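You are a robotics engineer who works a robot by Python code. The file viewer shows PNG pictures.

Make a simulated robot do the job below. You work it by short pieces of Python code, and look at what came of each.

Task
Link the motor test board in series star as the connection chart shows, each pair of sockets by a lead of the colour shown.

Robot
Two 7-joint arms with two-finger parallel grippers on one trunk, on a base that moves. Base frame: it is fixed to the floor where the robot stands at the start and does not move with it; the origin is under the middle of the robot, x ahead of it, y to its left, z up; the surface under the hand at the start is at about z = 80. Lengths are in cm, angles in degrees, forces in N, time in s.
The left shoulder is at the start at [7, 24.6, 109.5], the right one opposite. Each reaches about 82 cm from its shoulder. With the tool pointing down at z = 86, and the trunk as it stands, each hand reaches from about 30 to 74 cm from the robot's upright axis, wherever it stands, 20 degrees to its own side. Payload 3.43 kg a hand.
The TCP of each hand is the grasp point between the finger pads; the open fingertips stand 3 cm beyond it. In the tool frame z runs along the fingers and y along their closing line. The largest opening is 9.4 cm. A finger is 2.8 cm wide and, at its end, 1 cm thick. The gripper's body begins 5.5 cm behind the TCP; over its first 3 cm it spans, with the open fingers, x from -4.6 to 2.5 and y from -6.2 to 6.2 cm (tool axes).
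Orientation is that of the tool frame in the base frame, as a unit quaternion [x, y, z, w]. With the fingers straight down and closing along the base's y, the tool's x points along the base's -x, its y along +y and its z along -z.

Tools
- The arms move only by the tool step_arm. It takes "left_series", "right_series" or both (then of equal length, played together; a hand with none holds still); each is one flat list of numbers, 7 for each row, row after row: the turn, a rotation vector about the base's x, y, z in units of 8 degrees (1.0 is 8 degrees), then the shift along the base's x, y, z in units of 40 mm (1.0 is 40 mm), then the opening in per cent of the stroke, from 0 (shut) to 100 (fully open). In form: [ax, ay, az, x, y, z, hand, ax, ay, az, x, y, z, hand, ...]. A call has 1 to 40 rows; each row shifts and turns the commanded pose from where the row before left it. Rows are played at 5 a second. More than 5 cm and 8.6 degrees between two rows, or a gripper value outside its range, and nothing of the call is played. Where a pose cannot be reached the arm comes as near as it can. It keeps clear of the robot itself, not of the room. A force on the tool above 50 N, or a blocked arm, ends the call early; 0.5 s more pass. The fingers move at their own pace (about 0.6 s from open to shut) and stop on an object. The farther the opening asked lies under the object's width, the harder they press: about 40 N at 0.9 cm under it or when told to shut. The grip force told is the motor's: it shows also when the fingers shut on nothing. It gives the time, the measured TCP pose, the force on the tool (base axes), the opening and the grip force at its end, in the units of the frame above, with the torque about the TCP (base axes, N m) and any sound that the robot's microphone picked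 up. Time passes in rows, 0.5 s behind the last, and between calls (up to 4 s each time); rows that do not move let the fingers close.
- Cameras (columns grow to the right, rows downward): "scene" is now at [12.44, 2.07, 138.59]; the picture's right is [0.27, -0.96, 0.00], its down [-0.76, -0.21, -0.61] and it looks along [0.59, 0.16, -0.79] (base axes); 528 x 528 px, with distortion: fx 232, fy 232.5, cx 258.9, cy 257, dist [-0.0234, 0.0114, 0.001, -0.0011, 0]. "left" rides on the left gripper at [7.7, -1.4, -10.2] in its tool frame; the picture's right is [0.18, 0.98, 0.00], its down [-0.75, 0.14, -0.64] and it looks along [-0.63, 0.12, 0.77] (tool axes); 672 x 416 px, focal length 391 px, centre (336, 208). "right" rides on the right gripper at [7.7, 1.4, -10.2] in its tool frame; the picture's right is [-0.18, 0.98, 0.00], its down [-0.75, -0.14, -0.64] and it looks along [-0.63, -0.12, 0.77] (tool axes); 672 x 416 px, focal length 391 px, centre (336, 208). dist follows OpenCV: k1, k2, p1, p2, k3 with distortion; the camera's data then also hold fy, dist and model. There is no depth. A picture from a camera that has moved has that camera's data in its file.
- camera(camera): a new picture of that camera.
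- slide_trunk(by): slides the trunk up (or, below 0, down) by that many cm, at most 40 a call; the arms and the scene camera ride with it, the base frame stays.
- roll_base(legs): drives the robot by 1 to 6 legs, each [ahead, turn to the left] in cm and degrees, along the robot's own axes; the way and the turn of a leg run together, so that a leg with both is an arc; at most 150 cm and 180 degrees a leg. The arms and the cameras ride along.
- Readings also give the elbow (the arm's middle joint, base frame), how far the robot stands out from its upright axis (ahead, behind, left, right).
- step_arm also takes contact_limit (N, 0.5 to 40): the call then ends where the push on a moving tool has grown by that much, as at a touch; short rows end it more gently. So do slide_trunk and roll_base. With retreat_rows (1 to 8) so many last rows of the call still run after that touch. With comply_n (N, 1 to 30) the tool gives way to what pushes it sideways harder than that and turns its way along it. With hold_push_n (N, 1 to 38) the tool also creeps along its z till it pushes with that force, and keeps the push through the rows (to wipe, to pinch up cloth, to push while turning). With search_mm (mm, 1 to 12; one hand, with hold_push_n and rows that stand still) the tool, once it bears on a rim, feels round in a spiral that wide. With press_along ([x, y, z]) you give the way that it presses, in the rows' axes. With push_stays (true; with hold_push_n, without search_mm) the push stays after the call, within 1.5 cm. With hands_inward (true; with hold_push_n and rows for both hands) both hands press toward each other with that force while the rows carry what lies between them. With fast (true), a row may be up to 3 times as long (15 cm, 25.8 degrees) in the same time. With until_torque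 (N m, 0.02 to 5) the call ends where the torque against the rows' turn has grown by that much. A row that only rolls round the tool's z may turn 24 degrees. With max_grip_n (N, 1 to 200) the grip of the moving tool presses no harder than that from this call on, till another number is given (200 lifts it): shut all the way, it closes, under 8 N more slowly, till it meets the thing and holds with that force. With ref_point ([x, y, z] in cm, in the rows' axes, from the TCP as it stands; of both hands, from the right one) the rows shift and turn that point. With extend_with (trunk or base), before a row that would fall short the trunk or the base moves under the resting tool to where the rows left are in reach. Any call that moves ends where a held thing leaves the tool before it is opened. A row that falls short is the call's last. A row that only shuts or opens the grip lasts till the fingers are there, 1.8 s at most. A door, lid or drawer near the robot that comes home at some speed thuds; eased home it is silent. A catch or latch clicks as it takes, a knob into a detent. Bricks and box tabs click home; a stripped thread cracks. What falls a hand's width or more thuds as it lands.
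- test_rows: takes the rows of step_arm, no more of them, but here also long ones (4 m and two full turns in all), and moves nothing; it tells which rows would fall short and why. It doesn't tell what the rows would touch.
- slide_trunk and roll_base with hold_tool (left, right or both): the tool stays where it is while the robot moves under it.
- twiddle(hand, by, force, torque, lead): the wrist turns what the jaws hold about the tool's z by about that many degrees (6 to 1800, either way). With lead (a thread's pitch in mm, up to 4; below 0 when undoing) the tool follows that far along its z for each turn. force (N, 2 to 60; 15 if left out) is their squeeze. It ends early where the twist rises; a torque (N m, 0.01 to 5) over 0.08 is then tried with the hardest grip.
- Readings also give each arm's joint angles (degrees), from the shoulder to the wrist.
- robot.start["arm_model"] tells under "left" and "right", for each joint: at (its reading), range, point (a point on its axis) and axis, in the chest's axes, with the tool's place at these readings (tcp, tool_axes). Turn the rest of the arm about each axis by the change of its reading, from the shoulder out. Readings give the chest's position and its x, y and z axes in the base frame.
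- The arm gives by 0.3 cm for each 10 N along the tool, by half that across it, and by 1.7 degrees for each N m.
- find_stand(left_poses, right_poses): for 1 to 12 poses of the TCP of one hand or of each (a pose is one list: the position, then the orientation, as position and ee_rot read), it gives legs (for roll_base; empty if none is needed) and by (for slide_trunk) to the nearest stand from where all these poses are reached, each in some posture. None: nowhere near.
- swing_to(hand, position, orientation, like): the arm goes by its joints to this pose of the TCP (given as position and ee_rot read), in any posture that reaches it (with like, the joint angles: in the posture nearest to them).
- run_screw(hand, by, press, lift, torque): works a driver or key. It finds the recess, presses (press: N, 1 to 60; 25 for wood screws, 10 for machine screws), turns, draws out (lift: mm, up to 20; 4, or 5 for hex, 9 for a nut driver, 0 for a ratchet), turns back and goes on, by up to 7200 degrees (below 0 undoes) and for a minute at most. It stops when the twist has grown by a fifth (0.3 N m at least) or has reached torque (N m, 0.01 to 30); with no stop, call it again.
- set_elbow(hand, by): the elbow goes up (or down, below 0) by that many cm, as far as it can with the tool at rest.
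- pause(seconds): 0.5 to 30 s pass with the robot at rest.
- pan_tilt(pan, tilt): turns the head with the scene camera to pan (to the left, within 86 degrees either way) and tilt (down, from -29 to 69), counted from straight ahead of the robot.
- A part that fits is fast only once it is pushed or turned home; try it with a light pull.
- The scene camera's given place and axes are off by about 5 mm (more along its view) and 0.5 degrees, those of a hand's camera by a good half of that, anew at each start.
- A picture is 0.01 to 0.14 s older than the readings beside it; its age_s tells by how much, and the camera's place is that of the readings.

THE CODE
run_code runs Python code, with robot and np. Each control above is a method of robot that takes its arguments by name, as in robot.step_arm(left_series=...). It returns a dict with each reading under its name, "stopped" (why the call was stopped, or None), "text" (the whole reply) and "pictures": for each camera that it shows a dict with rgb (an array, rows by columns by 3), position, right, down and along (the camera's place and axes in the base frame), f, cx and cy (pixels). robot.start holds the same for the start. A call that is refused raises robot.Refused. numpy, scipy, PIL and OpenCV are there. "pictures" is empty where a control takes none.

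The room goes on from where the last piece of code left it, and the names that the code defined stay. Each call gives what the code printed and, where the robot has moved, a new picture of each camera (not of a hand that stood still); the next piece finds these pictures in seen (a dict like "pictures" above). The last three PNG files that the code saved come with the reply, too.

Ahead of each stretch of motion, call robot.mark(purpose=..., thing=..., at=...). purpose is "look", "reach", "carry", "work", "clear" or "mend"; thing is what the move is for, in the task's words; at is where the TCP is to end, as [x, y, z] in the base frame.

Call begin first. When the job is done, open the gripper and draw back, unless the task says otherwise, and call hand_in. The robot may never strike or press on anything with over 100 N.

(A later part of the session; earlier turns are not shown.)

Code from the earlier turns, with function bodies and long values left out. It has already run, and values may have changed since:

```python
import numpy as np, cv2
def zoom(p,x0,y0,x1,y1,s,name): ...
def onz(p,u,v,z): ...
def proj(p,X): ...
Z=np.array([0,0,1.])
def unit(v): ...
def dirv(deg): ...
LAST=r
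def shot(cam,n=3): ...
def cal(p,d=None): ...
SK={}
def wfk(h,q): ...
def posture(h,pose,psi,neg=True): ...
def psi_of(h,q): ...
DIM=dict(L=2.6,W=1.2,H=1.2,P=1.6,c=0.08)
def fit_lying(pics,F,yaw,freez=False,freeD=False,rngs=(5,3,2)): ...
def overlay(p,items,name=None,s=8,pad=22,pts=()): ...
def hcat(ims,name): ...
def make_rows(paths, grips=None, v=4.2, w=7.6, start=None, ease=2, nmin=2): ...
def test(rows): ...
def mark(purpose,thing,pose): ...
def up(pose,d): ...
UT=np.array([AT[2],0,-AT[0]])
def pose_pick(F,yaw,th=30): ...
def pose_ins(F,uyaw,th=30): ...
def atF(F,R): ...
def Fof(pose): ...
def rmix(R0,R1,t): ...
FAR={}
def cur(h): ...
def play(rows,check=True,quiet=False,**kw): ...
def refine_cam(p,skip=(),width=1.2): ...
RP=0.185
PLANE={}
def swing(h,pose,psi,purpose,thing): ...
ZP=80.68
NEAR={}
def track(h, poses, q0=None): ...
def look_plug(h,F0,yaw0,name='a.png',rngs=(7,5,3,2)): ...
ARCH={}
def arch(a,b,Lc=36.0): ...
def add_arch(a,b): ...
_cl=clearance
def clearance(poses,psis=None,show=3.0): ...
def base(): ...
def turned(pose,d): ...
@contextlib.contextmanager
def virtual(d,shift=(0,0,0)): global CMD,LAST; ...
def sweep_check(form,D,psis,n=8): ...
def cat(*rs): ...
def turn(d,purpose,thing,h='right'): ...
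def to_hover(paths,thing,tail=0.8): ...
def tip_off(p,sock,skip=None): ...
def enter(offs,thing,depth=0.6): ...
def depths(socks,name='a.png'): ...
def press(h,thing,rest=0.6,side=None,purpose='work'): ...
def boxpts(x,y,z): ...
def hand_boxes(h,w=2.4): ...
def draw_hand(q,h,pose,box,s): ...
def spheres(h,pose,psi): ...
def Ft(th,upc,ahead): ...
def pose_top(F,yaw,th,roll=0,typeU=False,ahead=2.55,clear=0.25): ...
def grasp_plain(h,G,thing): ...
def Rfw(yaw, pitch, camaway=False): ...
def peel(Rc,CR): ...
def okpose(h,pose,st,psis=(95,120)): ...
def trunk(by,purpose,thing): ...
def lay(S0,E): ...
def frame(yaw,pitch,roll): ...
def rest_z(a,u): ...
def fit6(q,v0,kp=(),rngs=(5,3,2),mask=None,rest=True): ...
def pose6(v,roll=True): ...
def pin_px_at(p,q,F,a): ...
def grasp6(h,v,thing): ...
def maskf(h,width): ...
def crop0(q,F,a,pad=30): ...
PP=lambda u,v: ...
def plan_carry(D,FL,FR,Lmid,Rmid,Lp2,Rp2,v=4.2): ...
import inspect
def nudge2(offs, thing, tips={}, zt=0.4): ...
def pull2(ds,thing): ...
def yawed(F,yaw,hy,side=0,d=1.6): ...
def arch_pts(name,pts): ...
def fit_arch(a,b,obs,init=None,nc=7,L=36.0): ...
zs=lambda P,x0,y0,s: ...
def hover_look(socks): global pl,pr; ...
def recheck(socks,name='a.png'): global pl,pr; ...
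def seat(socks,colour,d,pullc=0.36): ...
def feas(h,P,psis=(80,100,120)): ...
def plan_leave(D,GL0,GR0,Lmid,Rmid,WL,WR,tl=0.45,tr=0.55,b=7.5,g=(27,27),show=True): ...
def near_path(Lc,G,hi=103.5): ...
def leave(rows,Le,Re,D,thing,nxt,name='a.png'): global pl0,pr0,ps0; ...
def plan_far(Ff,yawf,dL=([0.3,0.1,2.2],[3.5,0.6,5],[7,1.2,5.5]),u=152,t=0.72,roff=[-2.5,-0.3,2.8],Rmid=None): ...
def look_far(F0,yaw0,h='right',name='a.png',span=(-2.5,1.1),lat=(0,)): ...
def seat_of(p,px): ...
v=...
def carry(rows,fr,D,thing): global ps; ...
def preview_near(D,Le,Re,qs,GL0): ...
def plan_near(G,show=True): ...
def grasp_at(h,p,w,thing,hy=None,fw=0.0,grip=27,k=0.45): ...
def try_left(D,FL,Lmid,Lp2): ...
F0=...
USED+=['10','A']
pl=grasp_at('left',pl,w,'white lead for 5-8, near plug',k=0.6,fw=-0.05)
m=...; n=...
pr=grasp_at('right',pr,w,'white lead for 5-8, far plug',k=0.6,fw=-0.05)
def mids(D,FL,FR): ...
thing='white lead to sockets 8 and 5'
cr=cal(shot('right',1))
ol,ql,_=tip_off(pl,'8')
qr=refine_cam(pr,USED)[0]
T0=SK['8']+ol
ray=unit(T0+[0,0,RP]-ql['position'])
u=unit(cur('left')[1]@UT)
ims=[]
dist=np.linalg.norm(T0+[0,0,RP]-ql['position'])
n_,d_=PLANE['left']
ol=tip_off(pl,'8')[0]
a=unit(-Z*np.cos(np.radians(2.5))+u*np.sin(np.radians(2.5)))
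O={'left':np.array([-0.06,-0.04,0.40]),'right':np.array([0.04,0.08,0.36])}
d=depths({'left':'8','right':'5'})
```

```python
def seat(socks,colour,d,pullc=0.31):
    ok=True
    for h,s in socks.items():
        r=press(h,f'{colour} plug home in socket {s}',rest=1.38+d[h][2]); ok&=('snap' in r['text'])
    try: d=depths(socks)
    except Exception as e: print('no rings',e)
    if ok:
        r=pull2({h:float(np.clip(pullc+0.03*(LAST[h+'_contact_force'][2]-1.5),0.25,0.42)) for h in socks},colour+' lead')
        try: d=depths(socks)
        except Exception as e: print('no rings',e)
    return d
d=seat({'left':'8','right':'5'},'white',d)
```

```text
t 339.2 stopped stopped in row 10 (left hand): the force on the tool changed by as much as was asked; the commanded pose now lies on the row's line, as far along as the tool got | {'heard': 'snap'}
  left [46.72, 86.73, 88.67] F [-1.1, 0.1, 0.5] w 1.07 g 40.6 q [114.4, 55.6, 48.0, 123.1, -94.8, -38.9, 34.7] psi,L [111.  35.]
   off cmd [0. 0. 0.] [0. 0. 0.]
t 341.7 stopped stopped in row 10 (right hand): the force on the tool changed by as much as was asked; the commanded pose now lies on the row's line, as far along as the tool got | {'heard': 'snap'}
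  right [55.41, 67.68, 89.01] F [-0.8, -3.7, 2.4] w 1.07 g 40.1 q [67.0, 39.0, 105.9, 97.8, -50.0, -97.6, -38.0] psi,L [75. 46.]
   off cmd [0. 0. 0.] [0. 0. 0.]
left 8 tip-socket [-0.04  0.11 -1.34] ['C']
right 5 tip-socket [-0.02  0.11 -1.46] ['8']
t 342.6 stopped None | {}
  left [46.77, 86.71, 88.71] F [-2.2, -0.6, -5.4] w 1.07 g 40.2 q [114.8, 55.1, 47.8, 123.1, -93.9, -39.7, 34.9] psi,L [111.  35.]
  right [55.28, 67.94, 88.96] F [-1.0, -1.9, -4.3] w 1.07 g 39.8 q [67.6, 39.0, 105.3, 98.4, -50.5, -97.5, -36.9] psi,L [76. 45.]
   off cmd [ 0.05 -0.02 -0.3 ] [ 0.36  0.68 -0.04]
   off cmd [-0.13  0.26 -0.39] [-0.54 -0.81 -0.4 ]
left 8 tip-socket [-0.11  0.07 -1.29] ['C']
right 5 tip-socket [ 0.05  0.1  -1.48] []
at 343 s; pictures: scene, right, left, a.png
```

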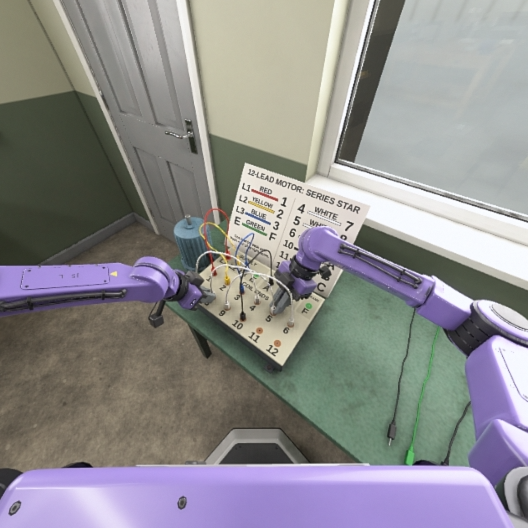

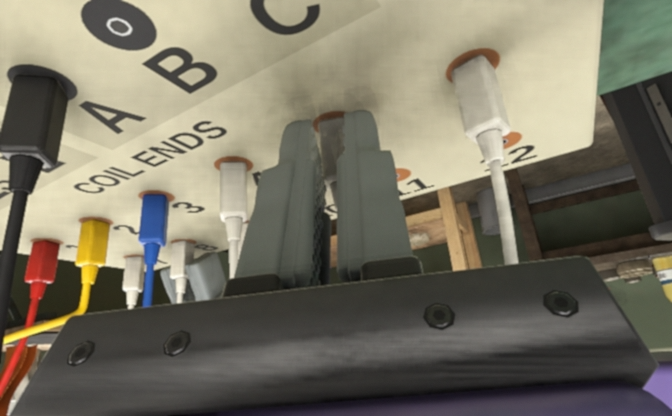

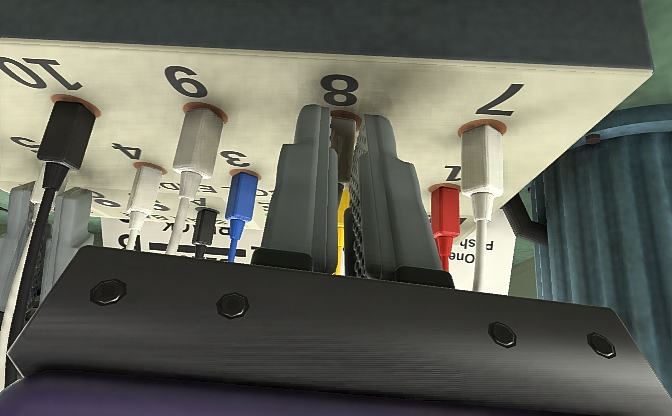

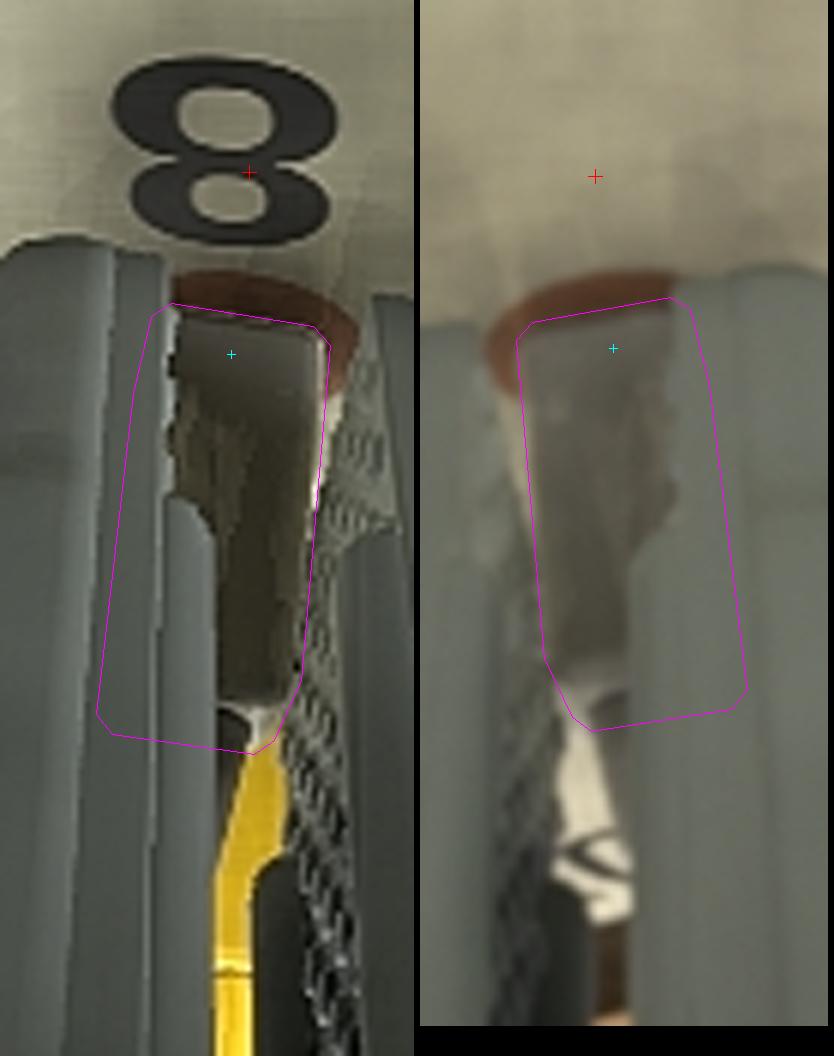

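```python
USED+=['8','5']; ARCH['8-5']=arch('8','5')
D=-14-base()[2]
GL0=pose_pick([42.4,34.0,ZP],178.5); GR0=pose_pick([85.95,32.8,ZP],-2.6)
args=([([43,85,98.5],0.1),([41.5,78,103],0.3)],[([60,65,98],0.1),([66,63.5,101.5],0.34)],[47,42.5,104.5],[65,17,102])
rows,Le,Re,qs=plan_leave(D,GL0,GR0,*args,g=(25,24))
preview_near(D,Le,Re,qs,GL0)
```

```text
ends [ 42.5  68.9 104.5] [ 73.2  63.4 102. ] 13 every row is in reach
clear {'arms': (16.5, 0, 'fing2', 'fing2'), 'l:plug9': (3.0, 0, 'fing2'), 'l:plug7': (1.6, 0, 'fing2'), 'r:plug6': (1.2, 0, 'fing2')} plug gap max 31.3
  arches {'l:8-5': (0.3, 0, 'tip'), 'r:9-6': (1.1, 0, 'body'), 'r:8-5': (0.1, 0, 'tip')}
{'left': ([141.0, 24.0, 61.0, 109.0, -6.0, -86.0, 65.0], 132), 'right': ([78.0, 48.0, 121.0, 102.0, -70.0, -114.0, -72.0], 71)}
sweep {}
near [  90.   -9.   45.   58.   26. -105.   82.] 0.0 [131.  57.]
clear {'arms': (6.0, 7, 'wrist', 'body'), 'l:bench': (1.9, 12, 'fing2')} plug gap max 35.4
  arches {}
at 343 s; pictures: scene
```

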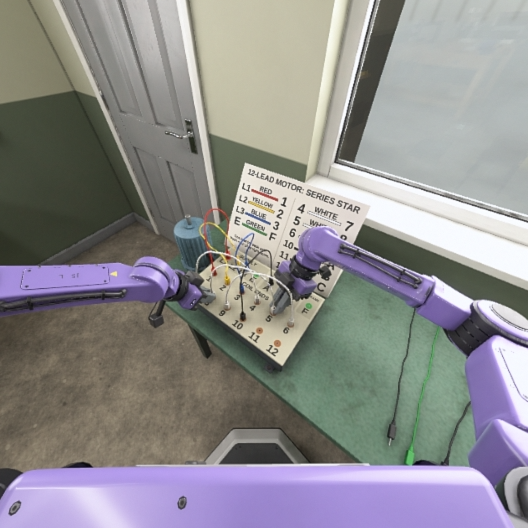

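```python
add_arch('8','5')
leave(rows,Le,Re,D,'white lead 5-8','black lead for 11-B',name='c.png')
ps=shot('scene',3); c=proj(cal(ps),[55,78,92])[0].astype(int); zoom(ps,max(c[0]-100,0),c[1]-80,c[0]+90,c[1]+85,5,'b.png')
rows=plan_near(GL0)
```

```text
t 346.4 stopped None | {}
  left [42.92, 70.08, 108.3] F [-0.1, 0.7, -0.2] w 2.46 g 0.0 q [140.5, 23.4, 60.8, 109.1, -6.3, -85.7, 65.3] psi,L [132.  41.]
  right [71.9, 62.28, 105.77] F [0.1, 0.1, -0.7] w 2.48 g 0.1 q [77.7, 48.3, 120.6, 103.5, -71.4, -112.2, -72.3] psi,L [71. 43.]
   off cmd [ 0.03  0.15 -0.28] [ 0.27  0.5  -0.31]
   off cmd [-0.19  0.09 -0.1 ] [ 0.57 -0.36 -0.21]
turn None [ 12.46  49.92 -15.5 ] {'left': array([ 0.25,  0.23, -0.13]), 'right': array([ 0.21,  0.33, -0.1 ])}
11 every row is in reach
[  91.   -7.   45.   60.   25. -103.   81.] [131.  57.]
clear {'arms': (7.0, 7, 'wrist', 'body'), 'l:bench': (1.9, 14, 'fing2')} plug gap max 35.5
  arches {}
at 349 s; pictures: scene, right, left, c.png, b.png
```

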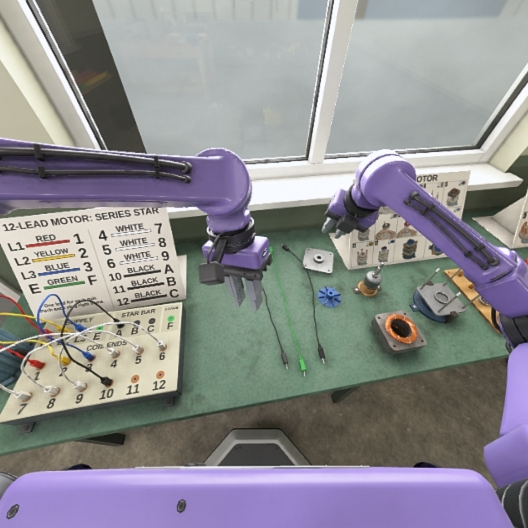

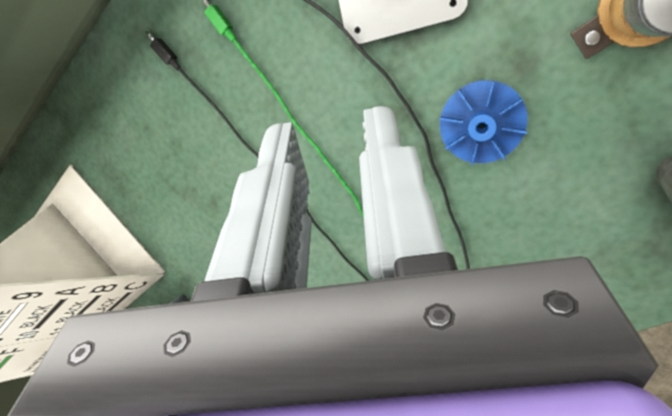

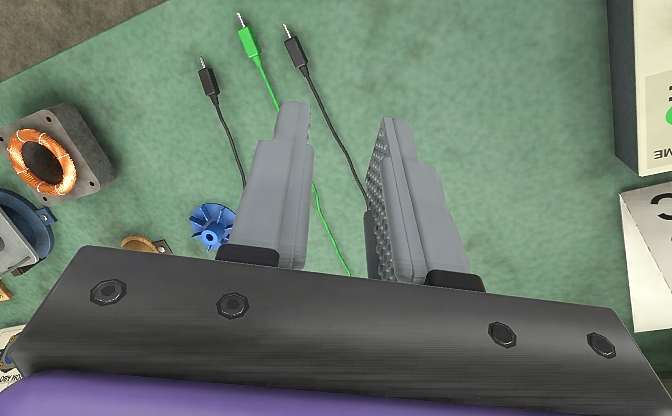

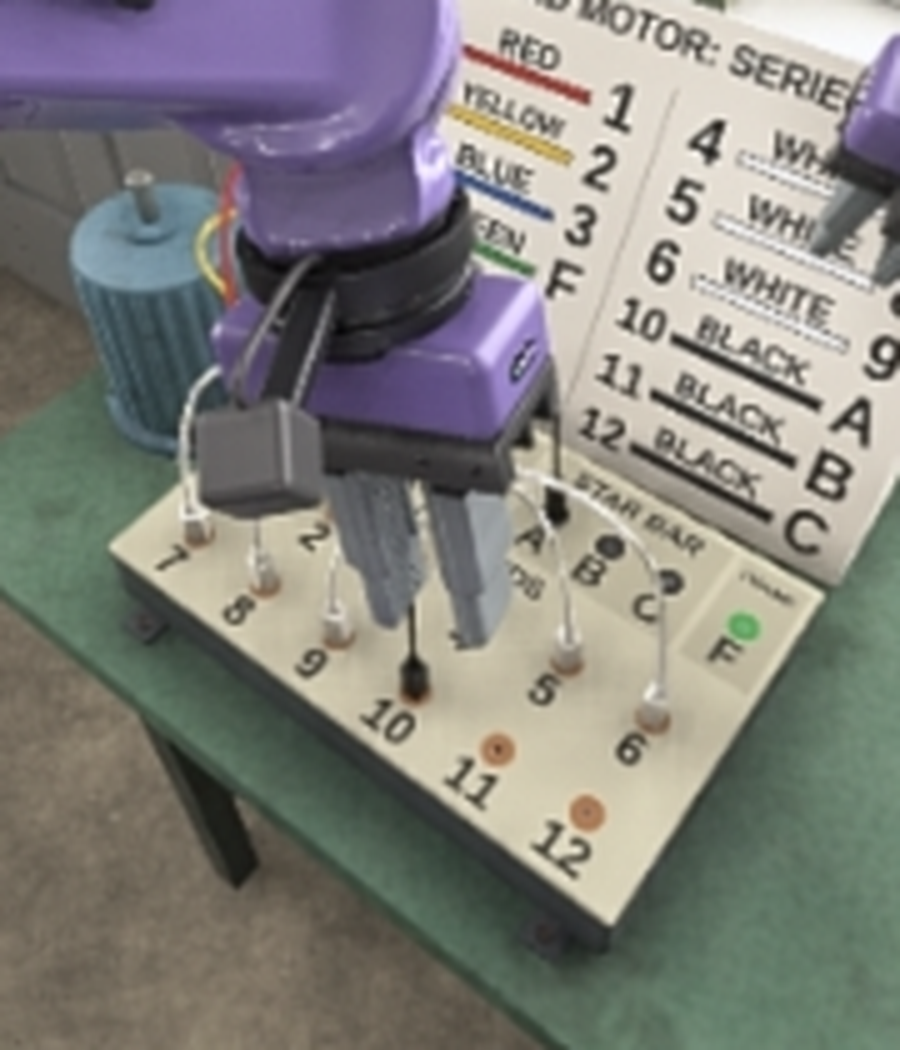

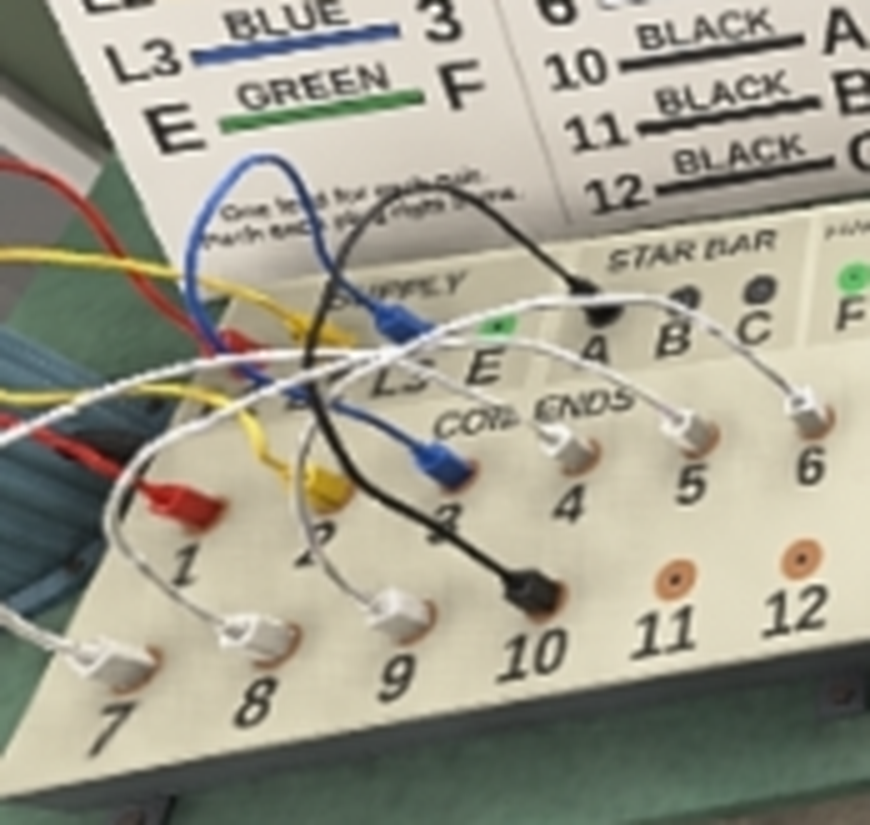

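```python
mark('reach','black lead for 11-B, near plug',GL0); r=play(rows)
pl,w=look_plug('left',NEAR['b2'][:3],NEAR['b2'][3])
```

```text
t 351.8 stopped None | {}
  left [46.81, 33.92, 85.61] F [-0.4, 0.3, -0.1] w 2.46 g 0.0 q [94.4, -6.7, 45.3, 61.8, 27.7, -105.1, 83.0] psi,L [132.  57.]
   off cmd [ 0.39  0.21 -0.04] [ 0.21  0.16 -0.21]
left plug [ 42.52  33.88  80.68 178.56] fit 0.35 126 moved [ 0.1  -0.05] cam-cmd [ 0.37  0.13 -0.08] read-cmd [ 0.39  0.21 -0.04]
at 352 s; pictures: scene, left, a.png
```

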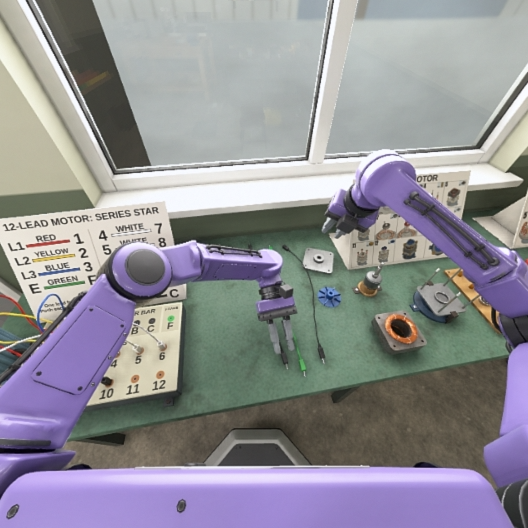

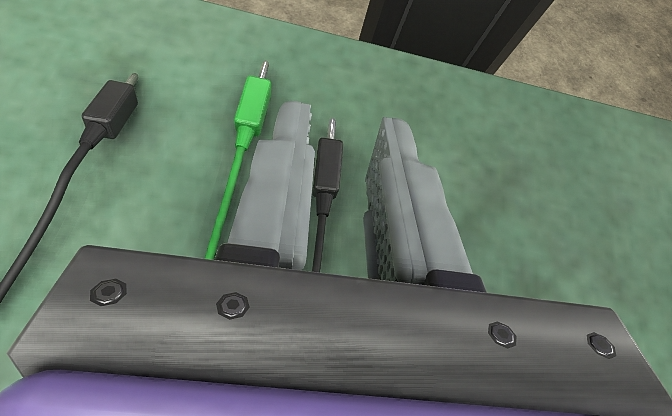

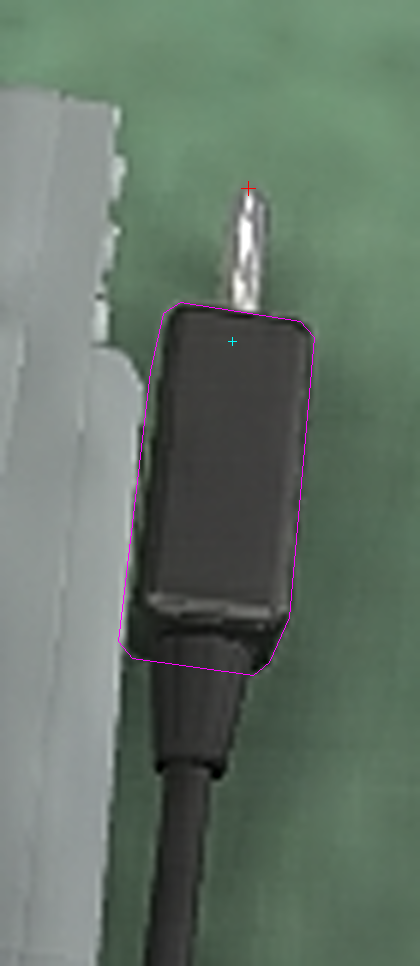

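```python
p_b3=[cal(pl)]
pl=grasp_at('left',pl,w,'black lead for 11-B, near plug',k=0.75,fw=-0.03); p_b3.append(cal(pl))
rows,GR0=plan_far(np.array([85.9,32.8]),-3,dL=([0.3,0.1,2.2],[3.5,1.8,5],[6.7,4.2,5.5]),u=138,t=0.66,roff=[-1.5,-0.1,2.8])
print(robot.start['arm_model']['right']['range'])
```

```text
t 353.4 stopped None | {}
  left [46.14, 33.88, 82.82] F [0.4, 0.0, 0.7] w 1.08 g 40.2 q [89.1, -7.7, 45.6, 58.3, 24.1, -103.9, 81.9] psi,L [129.  57.]
   off cmd [ 0.24  0.18 -0.03] [ 0.25  0.25 -0.42]
   z cmd/read/cam 82.85 82.82 82.72
15 every row is in reach
clear {'arms': (3.4, 19, 'body', 'fore'), 'l:bench': (2.0, 0, 'fing2'), 'r:bench': (1.9, 19, 'fing2')} plug gap max 37.7
  arches {}
left [135.  -0.  43. 112. -27. -42.  62.] [152.  40.]
right [  58.   11.  106.   67. -159.  -54. -101.] [64. 55.]
[[-66.0, 170.0], [-23.0, 147.0], [-147.0, 147.0], [2.0, 144.0], [-164.0, 164.0], [-164.0, 164.0], [-172.0, 172.0]]
at 353 s; pictures: scene, left, a.png
```

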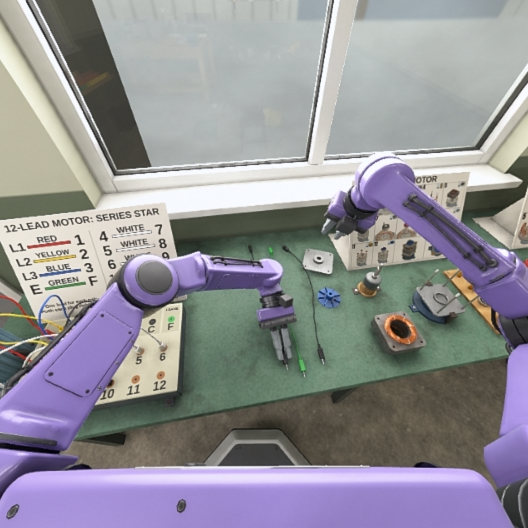

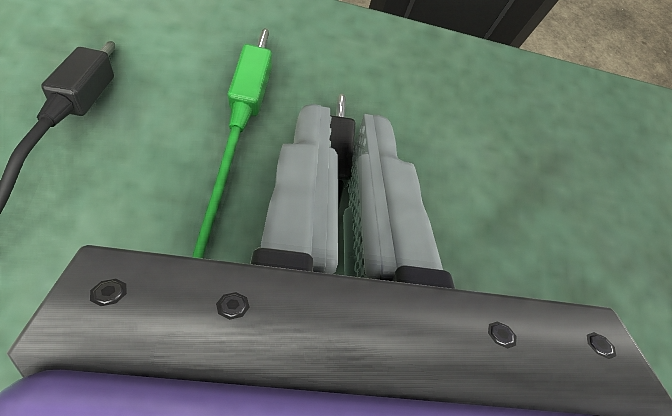

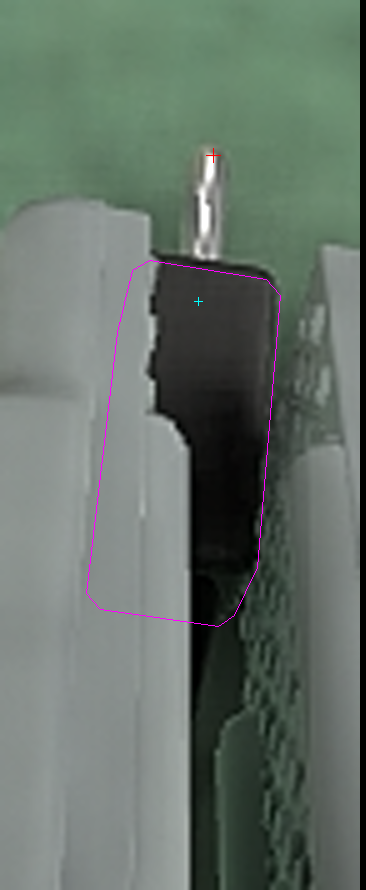

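```python
rows,GR0=plan_far(np.array([85.9,32.8]),-4,dL=([0.3,0.1,2.2],[3.5,2.5,5],[6.8,6.2,5.5]),u=136,t=0.67,roff=[-1.5,-0.1,2.8])
_cl({'left':[atF(Fof(cur('left'))+[6.8,6.2,5.5],rmix(cur('left')[1],pose_ins([0,0,0],136)[1],0.67))],'right':[GR0]},{'left':150,'right':62},5)
mark('reach','black lead for 11-B, far plug',GR0); r=play(rows)
pr,w=look_far(FAR['b2'][:3],-3,lat=(-0.4,0.2))
```

```text
15 every row is in reach
clear {'arms': (5.0, 15, 'block', 'fore'), 'l:bench': (2.0, 0, 'fing2'), 'r:bench': (1.9, 19, 'fing2')} plug gap max 37.9
  arches {}
left [137.   3.  41. 116. -30. -39.  60.] [151.  38.]
right [  59.   11.  105.   67. -159.  -55. -100.] [64. 55.]
clear {'arms': (4.8, 0, 'body', 'fore'), 'r:bench': (1.9, 0, 'fing2')} plug gap max 37.9
t 356.9 stopped None | {}
  left [49.63, 40.8, 90.32] F [0.2, -1.0, 0.3] w 1.08 g 39.8 q [136.0, 3.6, 41.1, 115.8, -31.6, -40.0, 60.5] psi,L [150.  38.]
  right [80.78, 33.41, 86.07] F [0.4, -0.6, 0.2] w 2.48 g 0.0 q [61.6, 10.6, 100.8, 66.8, -158.0, -54.9, -96.1] psi,L [69. 55.]
   off cmd [ 0.37  0.26 -0.04] [ 0.28  0.03 -0.15]
   off cmd [-0.01  0.46  0.42] [ 0.07 -0.16  0.21]
right plug [83.95 32.12 80.68 -5.43] fit 0.23 119 moved [-2.08 -0.56] cam-cmd [0.21 0.57 0.3 ]
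at 357 s; pictures: scene, right, left, a.png
```

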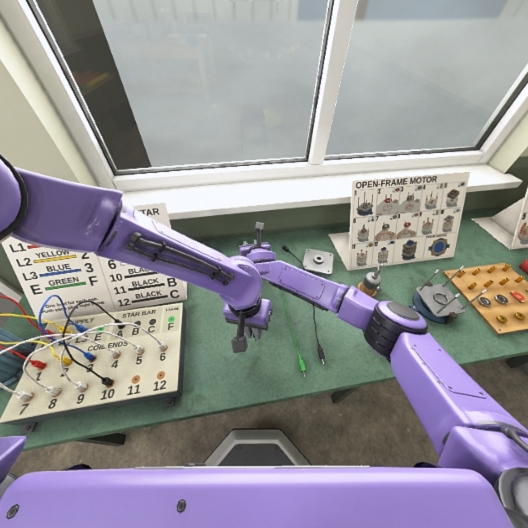

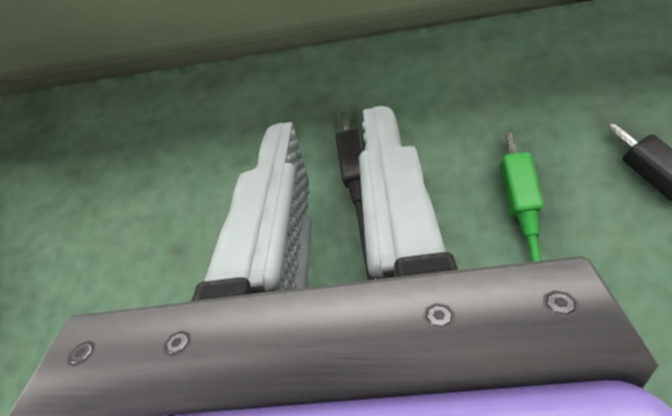

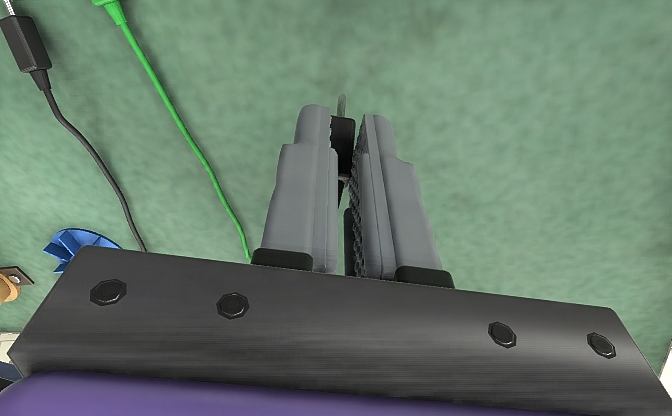

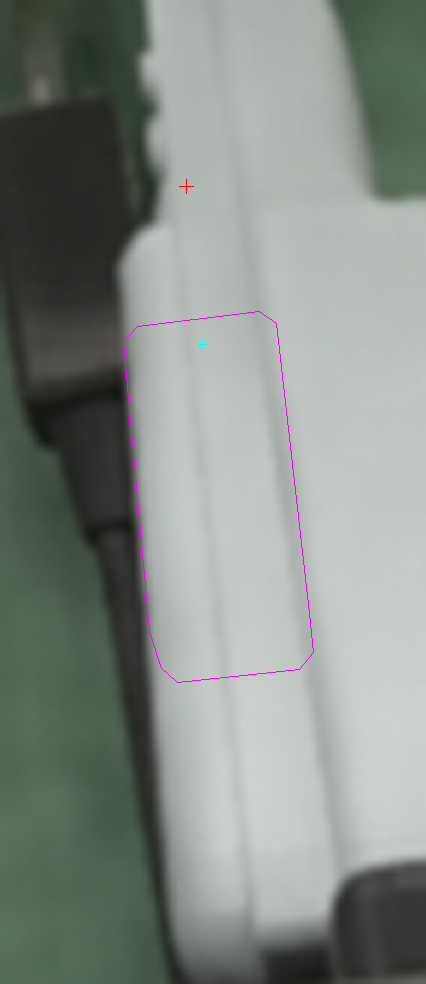

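```python
cr=cal(pr); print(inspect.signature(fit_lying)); F0=onz(cr,(347.5,135.5),ZP); F0=np.array(F0).ravel(); print(F0)
w,m,n=fit_lying([cr],F0,-4,rngs=(3,2,2)); print(w[:4].round(2),m,n)
v,m6=fit6(cr,np.r_[F0,-4,0,0],kp=[(DIM['P']-RP,(344.2,114.5),1.0)],rngs=(3,2,2),mask=maskf('right',2.48)); print(v.round(2),m6)
a,u=frame(*v[3:]); hcat([overlay(cr,[(w[:3],dirv(w[3]),Z)],s=6,pad=25),overlay(cr,[(v[:3],a,u)],s=6,pad=25)],'a.png')
```

```text
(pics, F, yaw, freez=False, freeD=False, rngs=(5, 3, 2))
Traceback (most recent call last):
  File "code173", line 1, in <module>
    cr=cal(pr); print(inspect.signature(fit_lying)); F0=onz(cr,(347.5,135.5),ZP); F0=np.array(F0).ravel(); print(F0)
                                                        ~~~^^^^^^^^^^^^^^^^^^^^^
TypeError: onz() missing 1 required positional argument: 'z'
at 357 s; pictures: none, as the robot has not moved
```

```python
F0=np.array(onz(cr,347.5,135.5,ZP)).ravel(); print(F0)
w,m,n=fit_lying([cr],F0,-4,rngs=(3,2,2)); print(w[:4].round(2),m,n)
v,m6=fit6(cr,np.r_[F0,-4,0,0],kp=[(DIM['P']-RP,(344.2,114.5),1.0)],rngs=(3,2,2),mask=maskf('right',2.48)); print(v.round(2),m6)
a,u=frame(*v[3:]); hcat([overlay(cr,[(w[:3],dirv(w[3]),Z)],s=6,pad=25),overlay(cr,[(v[:3],a,u)],s=6,pad=25)],'a.png')
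```

```text
Traceback (most recent call last):
  File "code174", line 1, in <module>
    F0=np.array(onz(cr,347.5,135.5,ZP)).ravel(); print(F0)
                ~~~^^^^^^^^^^^^^^^^^^^
  File "code2", line 13, in onz
    o,d=ray(p,u,v); return o+d*(z-o[2])/d[2]
        ~~~^^^^^^^
TypeError: 'numpy.ndarray' object is not callable
at 357 s; pictures: none, as the robot has not moved
```

```python
import linecache,ast
src=''.join(linecache.getlines('code2')); node=[n for n in ast.parse(src).body if isinstance(n,ast.FunctionDef) and n.name=='ray'][0]; print(ast.unparse(node)); exec(ast.unparse(node),globals())
F0=np.array(onz(cr,347.5,135.5,ZP)).ravel(); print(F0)
w,m,n=fit_lying([cr],F0,-4,rngs=(3,2,2)); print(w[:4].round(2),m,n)
v,m6=fit6(cr,np.r_[F0,-4,0,0],kp=[(DIM['P']-RP,(344.2,114.5),1.0)],rngs=(3,2,2),mask=maskf('right',2.48)); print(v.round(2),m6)
a,u=frame(*v[3:]); hcat([overlay(cr,[(w[:3],dirv(w[3]),Z)],s=6,pad=25),overlay(cr,[(v[:3],a,u)],s=6,pad=25)],'a.png')
```

```text
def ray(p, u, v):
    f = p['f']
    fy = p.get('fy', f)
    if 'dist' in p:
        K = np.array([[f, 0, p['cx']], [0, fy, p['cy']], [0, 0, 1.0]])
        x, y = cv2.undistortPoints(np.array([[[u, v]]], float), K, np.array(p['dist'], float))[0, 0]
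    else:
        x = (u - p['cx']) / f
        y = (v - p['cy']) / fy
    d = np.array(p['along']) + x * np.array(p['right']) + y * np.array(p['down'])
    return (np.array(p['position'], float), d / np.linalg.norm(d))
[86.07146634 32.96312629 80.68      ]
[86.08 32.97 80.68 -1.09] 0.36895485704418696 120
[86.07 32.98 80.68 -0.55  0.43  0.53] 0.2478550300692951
at 357 s; pictures: a.png
```

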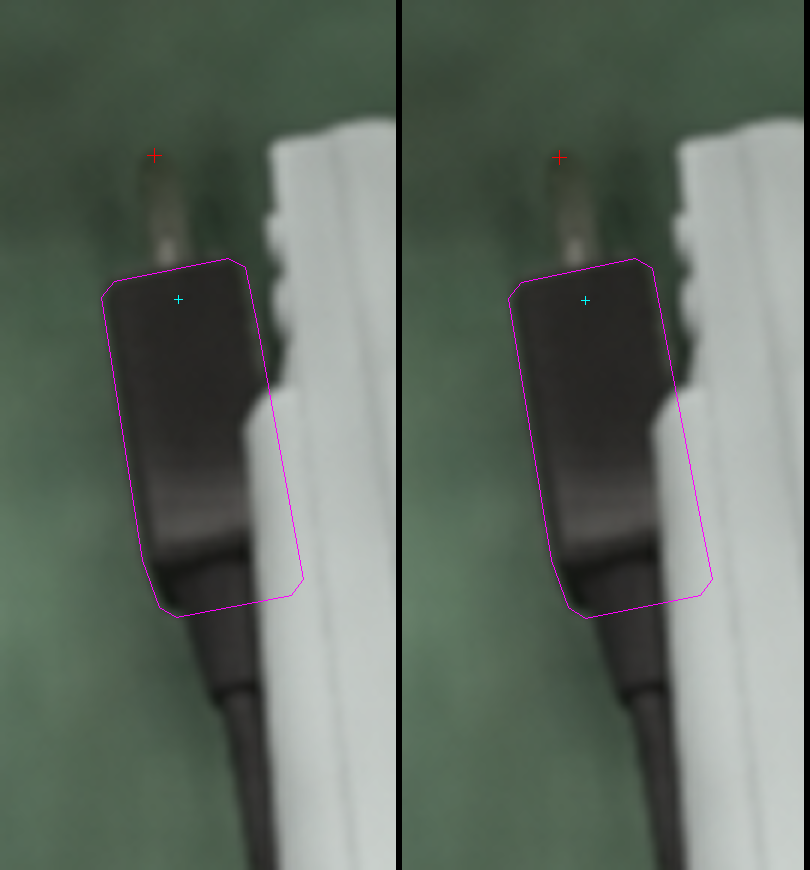

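```python
p_b3f=[cr]
pr=grasp_at('right',pr,w,'black lead for 11-B, far plug',hy=-3,k=0.75,fw=0.0)
uL,uR=170,-48
FL=pose_ins([45,70.5,107],165); FR=pose_ins([62.5,68,107],uR)
HL=pose_ins(SK['11']+[0,0,2.4],uL); HR=pose_ins(SK['B']+[0,0,2.4],uR)
Lp2=[up(HL,[-1.8,0,9]),HL]; Rp2=[up(HR,[0.5,-0.8,9]),HR]
D=33-base()[2]
rows,fr=plan_carry(D,FL,FR,*mids(D,FL,FR),Lp2,Rp2)
```

```text
t 358.7 stopped None | {}
  right [82.45, 33.19, 82.85] F [0.4, -0.4, -0.1] w 1.1 g 39.9 q [67.0, 6.8, 88.2, 56.3, -157.7, -45.2, -89.5] psi,L [82. 58.]
   off cmd [0.14 0.51 0.  ] [ 0.16 -0.26  0.19]
   z cmd/read/cam 82.85 82.85 82.98
formation [ 49.5  39.3 107. ] [ 59.2  24.5 107. ] 18
every row is in reach
clear {'arms': (5.8, 0, 'body', 'fore'), 'r:bench': (2.0, 0, 'fing2')} plug gap max 38.0
  arches {}
sweep {}
left [160.  29.  55. 130. -40. -46.  43.] -> [ 136.    2.   41.  130. -122.  -28.  114.] 0.0 [150.  32.] [ 24.  86. 133.]
right [  85.   45.  119.   91.  -30. -118.   -8.] -> [ 58.  43. 118.  93. -59. -95. -28.] 0.0 [69. 47.] [ 59.  30. 103.]
clear {'arms': (14.0, 7, 'finger', 'fing2'), 'l:plug10': (2.0, 7, 'fing2')} plug gap max 17.7
  arches {}
at 359 s; pictures: scene, right, a.png
```

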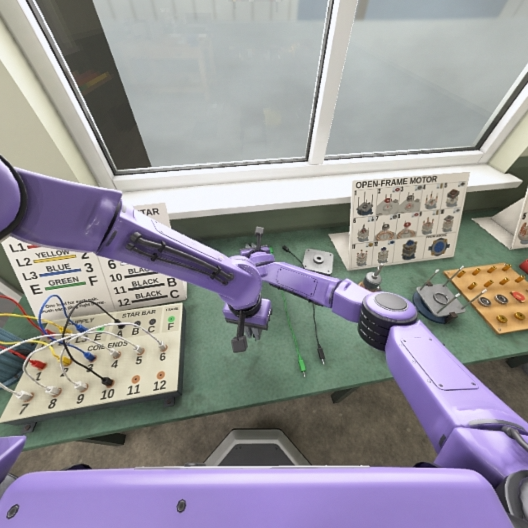

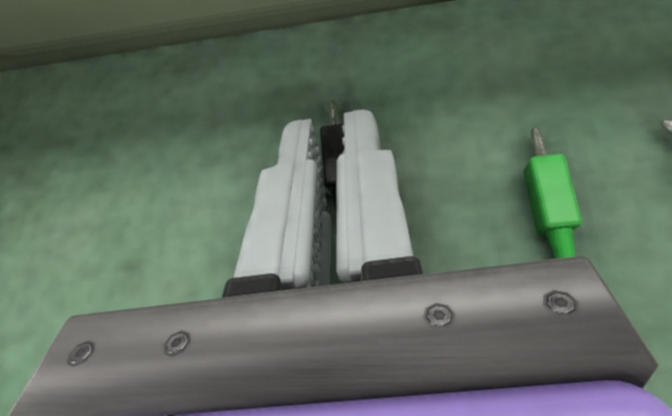

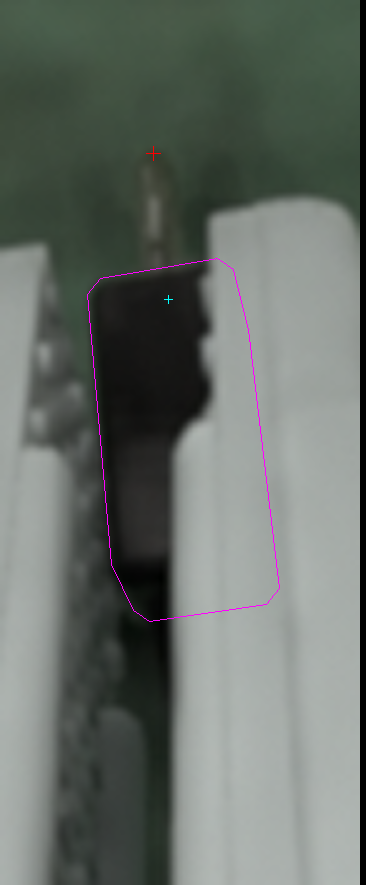

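```python
def plan_carry_swing(D,FL,FR,Lp2,Rp2,psi=103,zf=0.45):
    fl,fr=turned(FL,-D),turned(FR,-D); Lc,Rc=cur('left'),cur('right'); F0=Fof(Lc); f=Fof(fl)
    Lp=[atF(F0+(f-F0)*np.array([a,a*.6,k*zf])+[2*a,0,0],rmix(Lc[1],fl[1],t)) for a,k,t in ((.1,.15,.03),(.35,.5,.12),(.6,.8,.24),(.75,1,.33))]
    Rp=[atF(F,rmix(Rc[1],fr[1],t)) for F,t in mids(D,FL,FR)[1]]+[fr]
    rows,poses=make_rows({'left':Lp,'right':Rp}); print(len(rows['left']),test(rows)); clearance(poses)
    q0=track('left',poses['left'])[-1][0]; q1=posture('left',fl,psi); print(q0.round(0),q1.round(0)); PL=[]
    for t in np.linspace(0,1,6):
        p,R,pts=wfk('left',q0+(q1-q0)*t); PL.append((p,R)); print('   F',Fof((p,R)).round(0),'W',pts[5].round(0),'E',pts[3].round(0),'gap',np.linalg.norm(Fof((p,R))-Fof(fr)).round(0))
    qr=track('right',poses['right'])[-1][0]; pr_=psi_of('right',qr)[0]; clearance({'left':PL,'right':[fr]*6},{'left':120,'right':pr_})
    sweep_check({'left':fl,'right':fr},D,{'left':psi,'right':pr_})
    _,p2=make_rows({'left':Lp2+[up(Lp2[-1],[0,0,-2.3])],'right':Rp2+[up(Rp2[-1],[0,0,-2.3])]},start={'left':FL,'right':FR}); ps_={}
    with virtual(D):
        for h,qq in (('left',q1),('right',qr)):
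            q,e=track(h,p2[h],qq)[-1]; ps_[h]=psi_of(h,q)[0]; print('   end',h,q.round(0),round(e,2),np.round(psi_of(h,q)),wfk(h,q)[2][3].round(0))
        clearance(p2,ps_)
    return rows,fl,fr
rows,fl,fr=plan_carry_swing(D,FL,FR,Lp2,Rp2)
```

```text
18 every row is in reach
clear {'arms': (5.4, 3, 'block', 'fore'), 'r:bench': (2.0, 0, 'fing2')} plug gap max 38.0
  arches {}
[147.  13.  47. 121. -32. -46.  55.] [115.  41.  94. 131. -59. -85.  71.]
   F [51. 40. 96.] W [ 49.  45. 118.] E [ 44.  72. 137.] gap 21.0
   F [47. 39. 96.] W [ 47.  44. 119.] E [ 46.  74. 135.] gap 21.0
   F [45. 38. 98.] W [ 45.  44. 121.] E [ 48.  76. 132.] gap 21.0
   F [ 45.  38. 101.] W [ 44.  45. 123.] E [ 50.  78. 129.] gap 20.0
   F [ 47.  38. 104.] W [ 44.  47. 125.] E [ 51.  80. 127.] gap 19.0
   F [ 49.  39. 107.] W [ 44.  50. 127.] E [ 51.  82. 124.] gap 18.0
clear {'arms': (15.4, 0, 'block', 'fing2')} plug gap max 21.5
  arches {}
sweep {}
   end left [  92.   31.   72.  130. -107.  -72.   87.] 0.0 [97. 32.] [ 20. 100. 114.]
   end right [ 58.  43. 118.  93. -59. -95. -28.] 0.0 [69. 47.] [ 59.  30. 103.]
clear {'arms': (14.0, 7, 'finger', 'fing2'), 'l:plug10': (2.0, 7, 'fing2')} plug gap max 17.7
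  arches {}
at 359 s; pictures: scene
```

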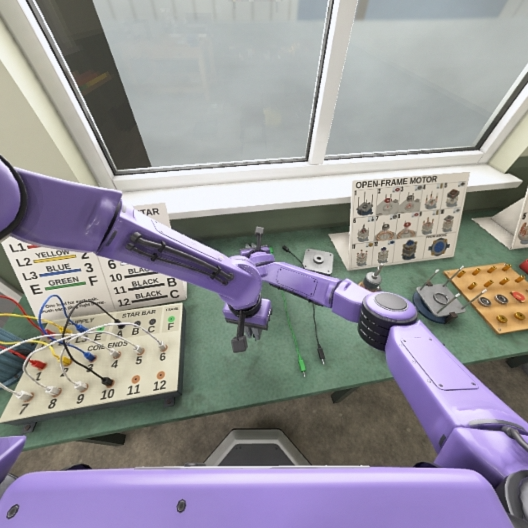

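```python
def carry_swing(rows,fl,fr,D,thing,psi=103):
    global ps
    mark('carry',thing,fr); r=play(rows)
    if r and not r['stopped']:
        r=swing('left',fl,psi,'carry',thing)
        if not r['stopped']:
            r=turn(D,'carry',thing); ps=shot('scene',2); c=proj(cal(ps),[55,77,98])[0].astype(int); zoom(ps,c[0]-100,max(c[1]-130,0),c[0]+110,c[1]+130,4,'b.png')
    return r
thing='black lead to sockets 11 and B'
r=carry_swing(rows,fl,fr,D,thing,105)
```

```text
t 362.8 stopped None | {}
  left [50.9, 40.93, 99.65] F [0.1, 0.5, -0.5] w 1.08 g 40.0 q [147.8, 13.2, 45.8, 120.6, -31.7, -45.6, 53.8] psi,L [149.  36.]
  right [59.11, 22.7, 110.63] F [0.0, 0.2, -0.1] w 1.08 g 39.7 q [84.5, 44.3, 118.7, 91.3, -30.8, -117.6, -8.0] psi,L [70. 48.]
   off cmd [ 0.34  0.32 -0.  ] [0.31 0.03 0.16]
   off cmd [0.15 0.35 0.01] [-0.41 -0.38  0.08]
left None 364.5 [48.63, 41.23, 110.58] [122.5, 40.9, 87.3, 130.7, -58.0, -78.1, 67.3] [109.   31.7] [0.3, 0.5, -0.4]
turn None [12.87 49.79 32.8 ] {'left': array([-0.1 , -0.03, -0.03]), 'right': array([-0.11,  0.04, -0.02])}
at 368 s; pictures: scene, right, left, b.png
```

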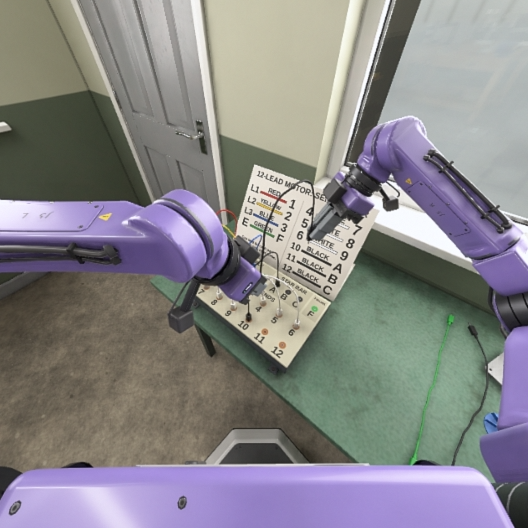

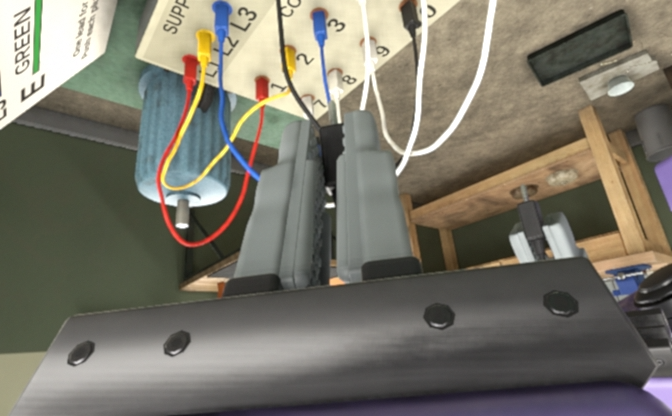

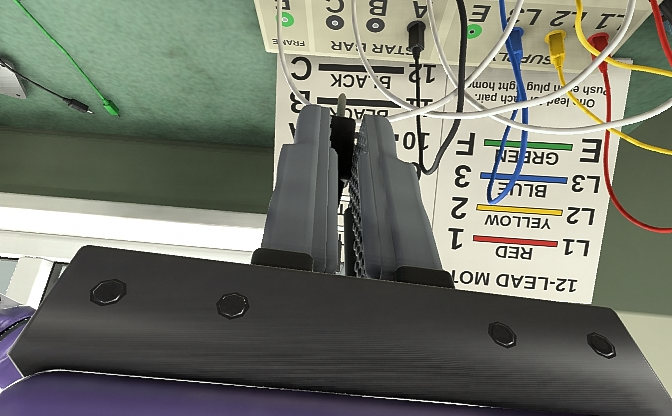

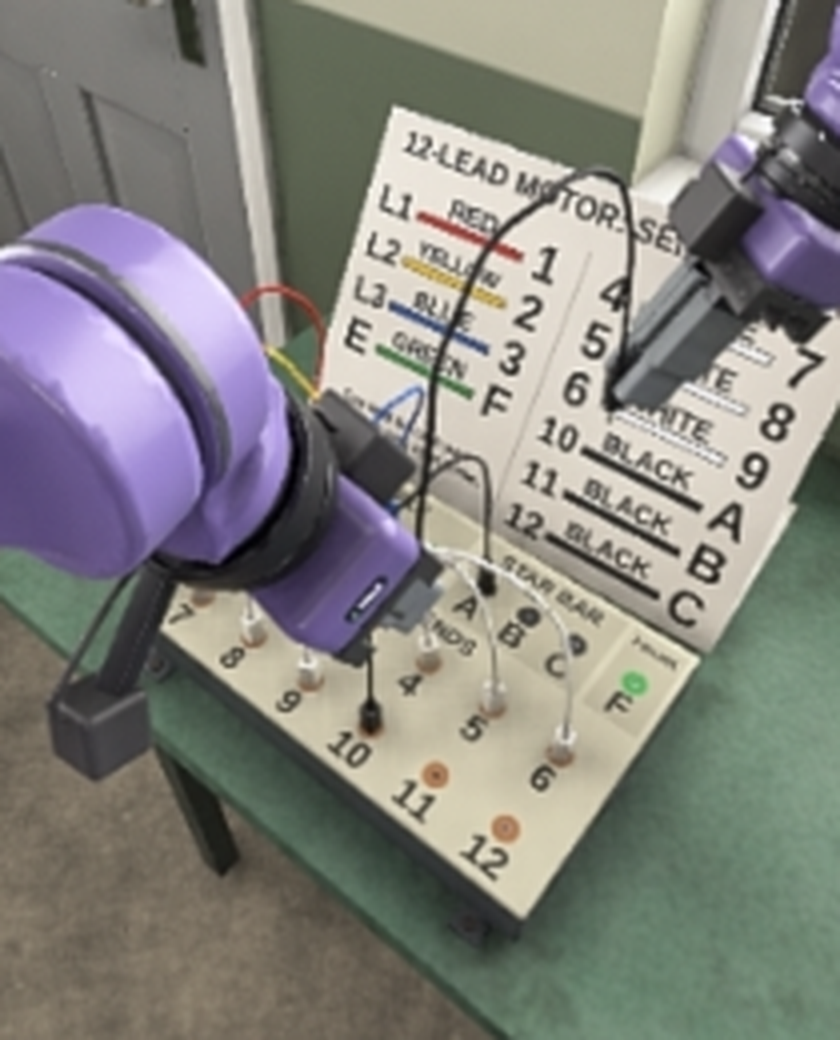

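```python
r=to_hover({'left':Lp2,'right':Rp2},thing)
O=hover_look({'left':'11','right':'B'})
```

```text
t 370.1 stopped None | {}
  left [44.96, 69.54, 91.34] F [-0.4, 0.2, 0.0] w 1.08 g 39.4 q [103.5, 30.5, 67.5, 131.8, -102.9, -66.8, 87.9] psi,L [106.  31.]
  right [62.53, 68.38, 91.32] F [0.2, 0.1, -0.4] w 1.08 g 40.1 q [61.3, 43.0, 117.4, 94.9, -57.2, -96.2, -24.9] psi,L [70. 47.]
   off cmd [-0.   -0.19  0.14] [ 0.16  0.21 -0.29]
   off cmd [-0.3  -0.02  0.12] [-0.19 -0.35 -0.02]
left 11 rings ['11', '12', 'E'] e [-0.03 -0.03 -0.1   0.06  0.1  -0.07] px [342.   97.5] 10.6 tip-socket [-0.05 -0.29  1.05] axis [-0.001  0.002 -1.   ]
right B rings ['11', '12', 'E', 'B'] e [ 0.14 -0.08 -0.02 -0.02 -0.04 -0.02] px [331.5 104.9] 8.2 tip-socket [-0.39  0.02  1.04] axis [ 0.002  0.002 -1.   ]
at 370 s; pictures: scene, right, left, a.png
```

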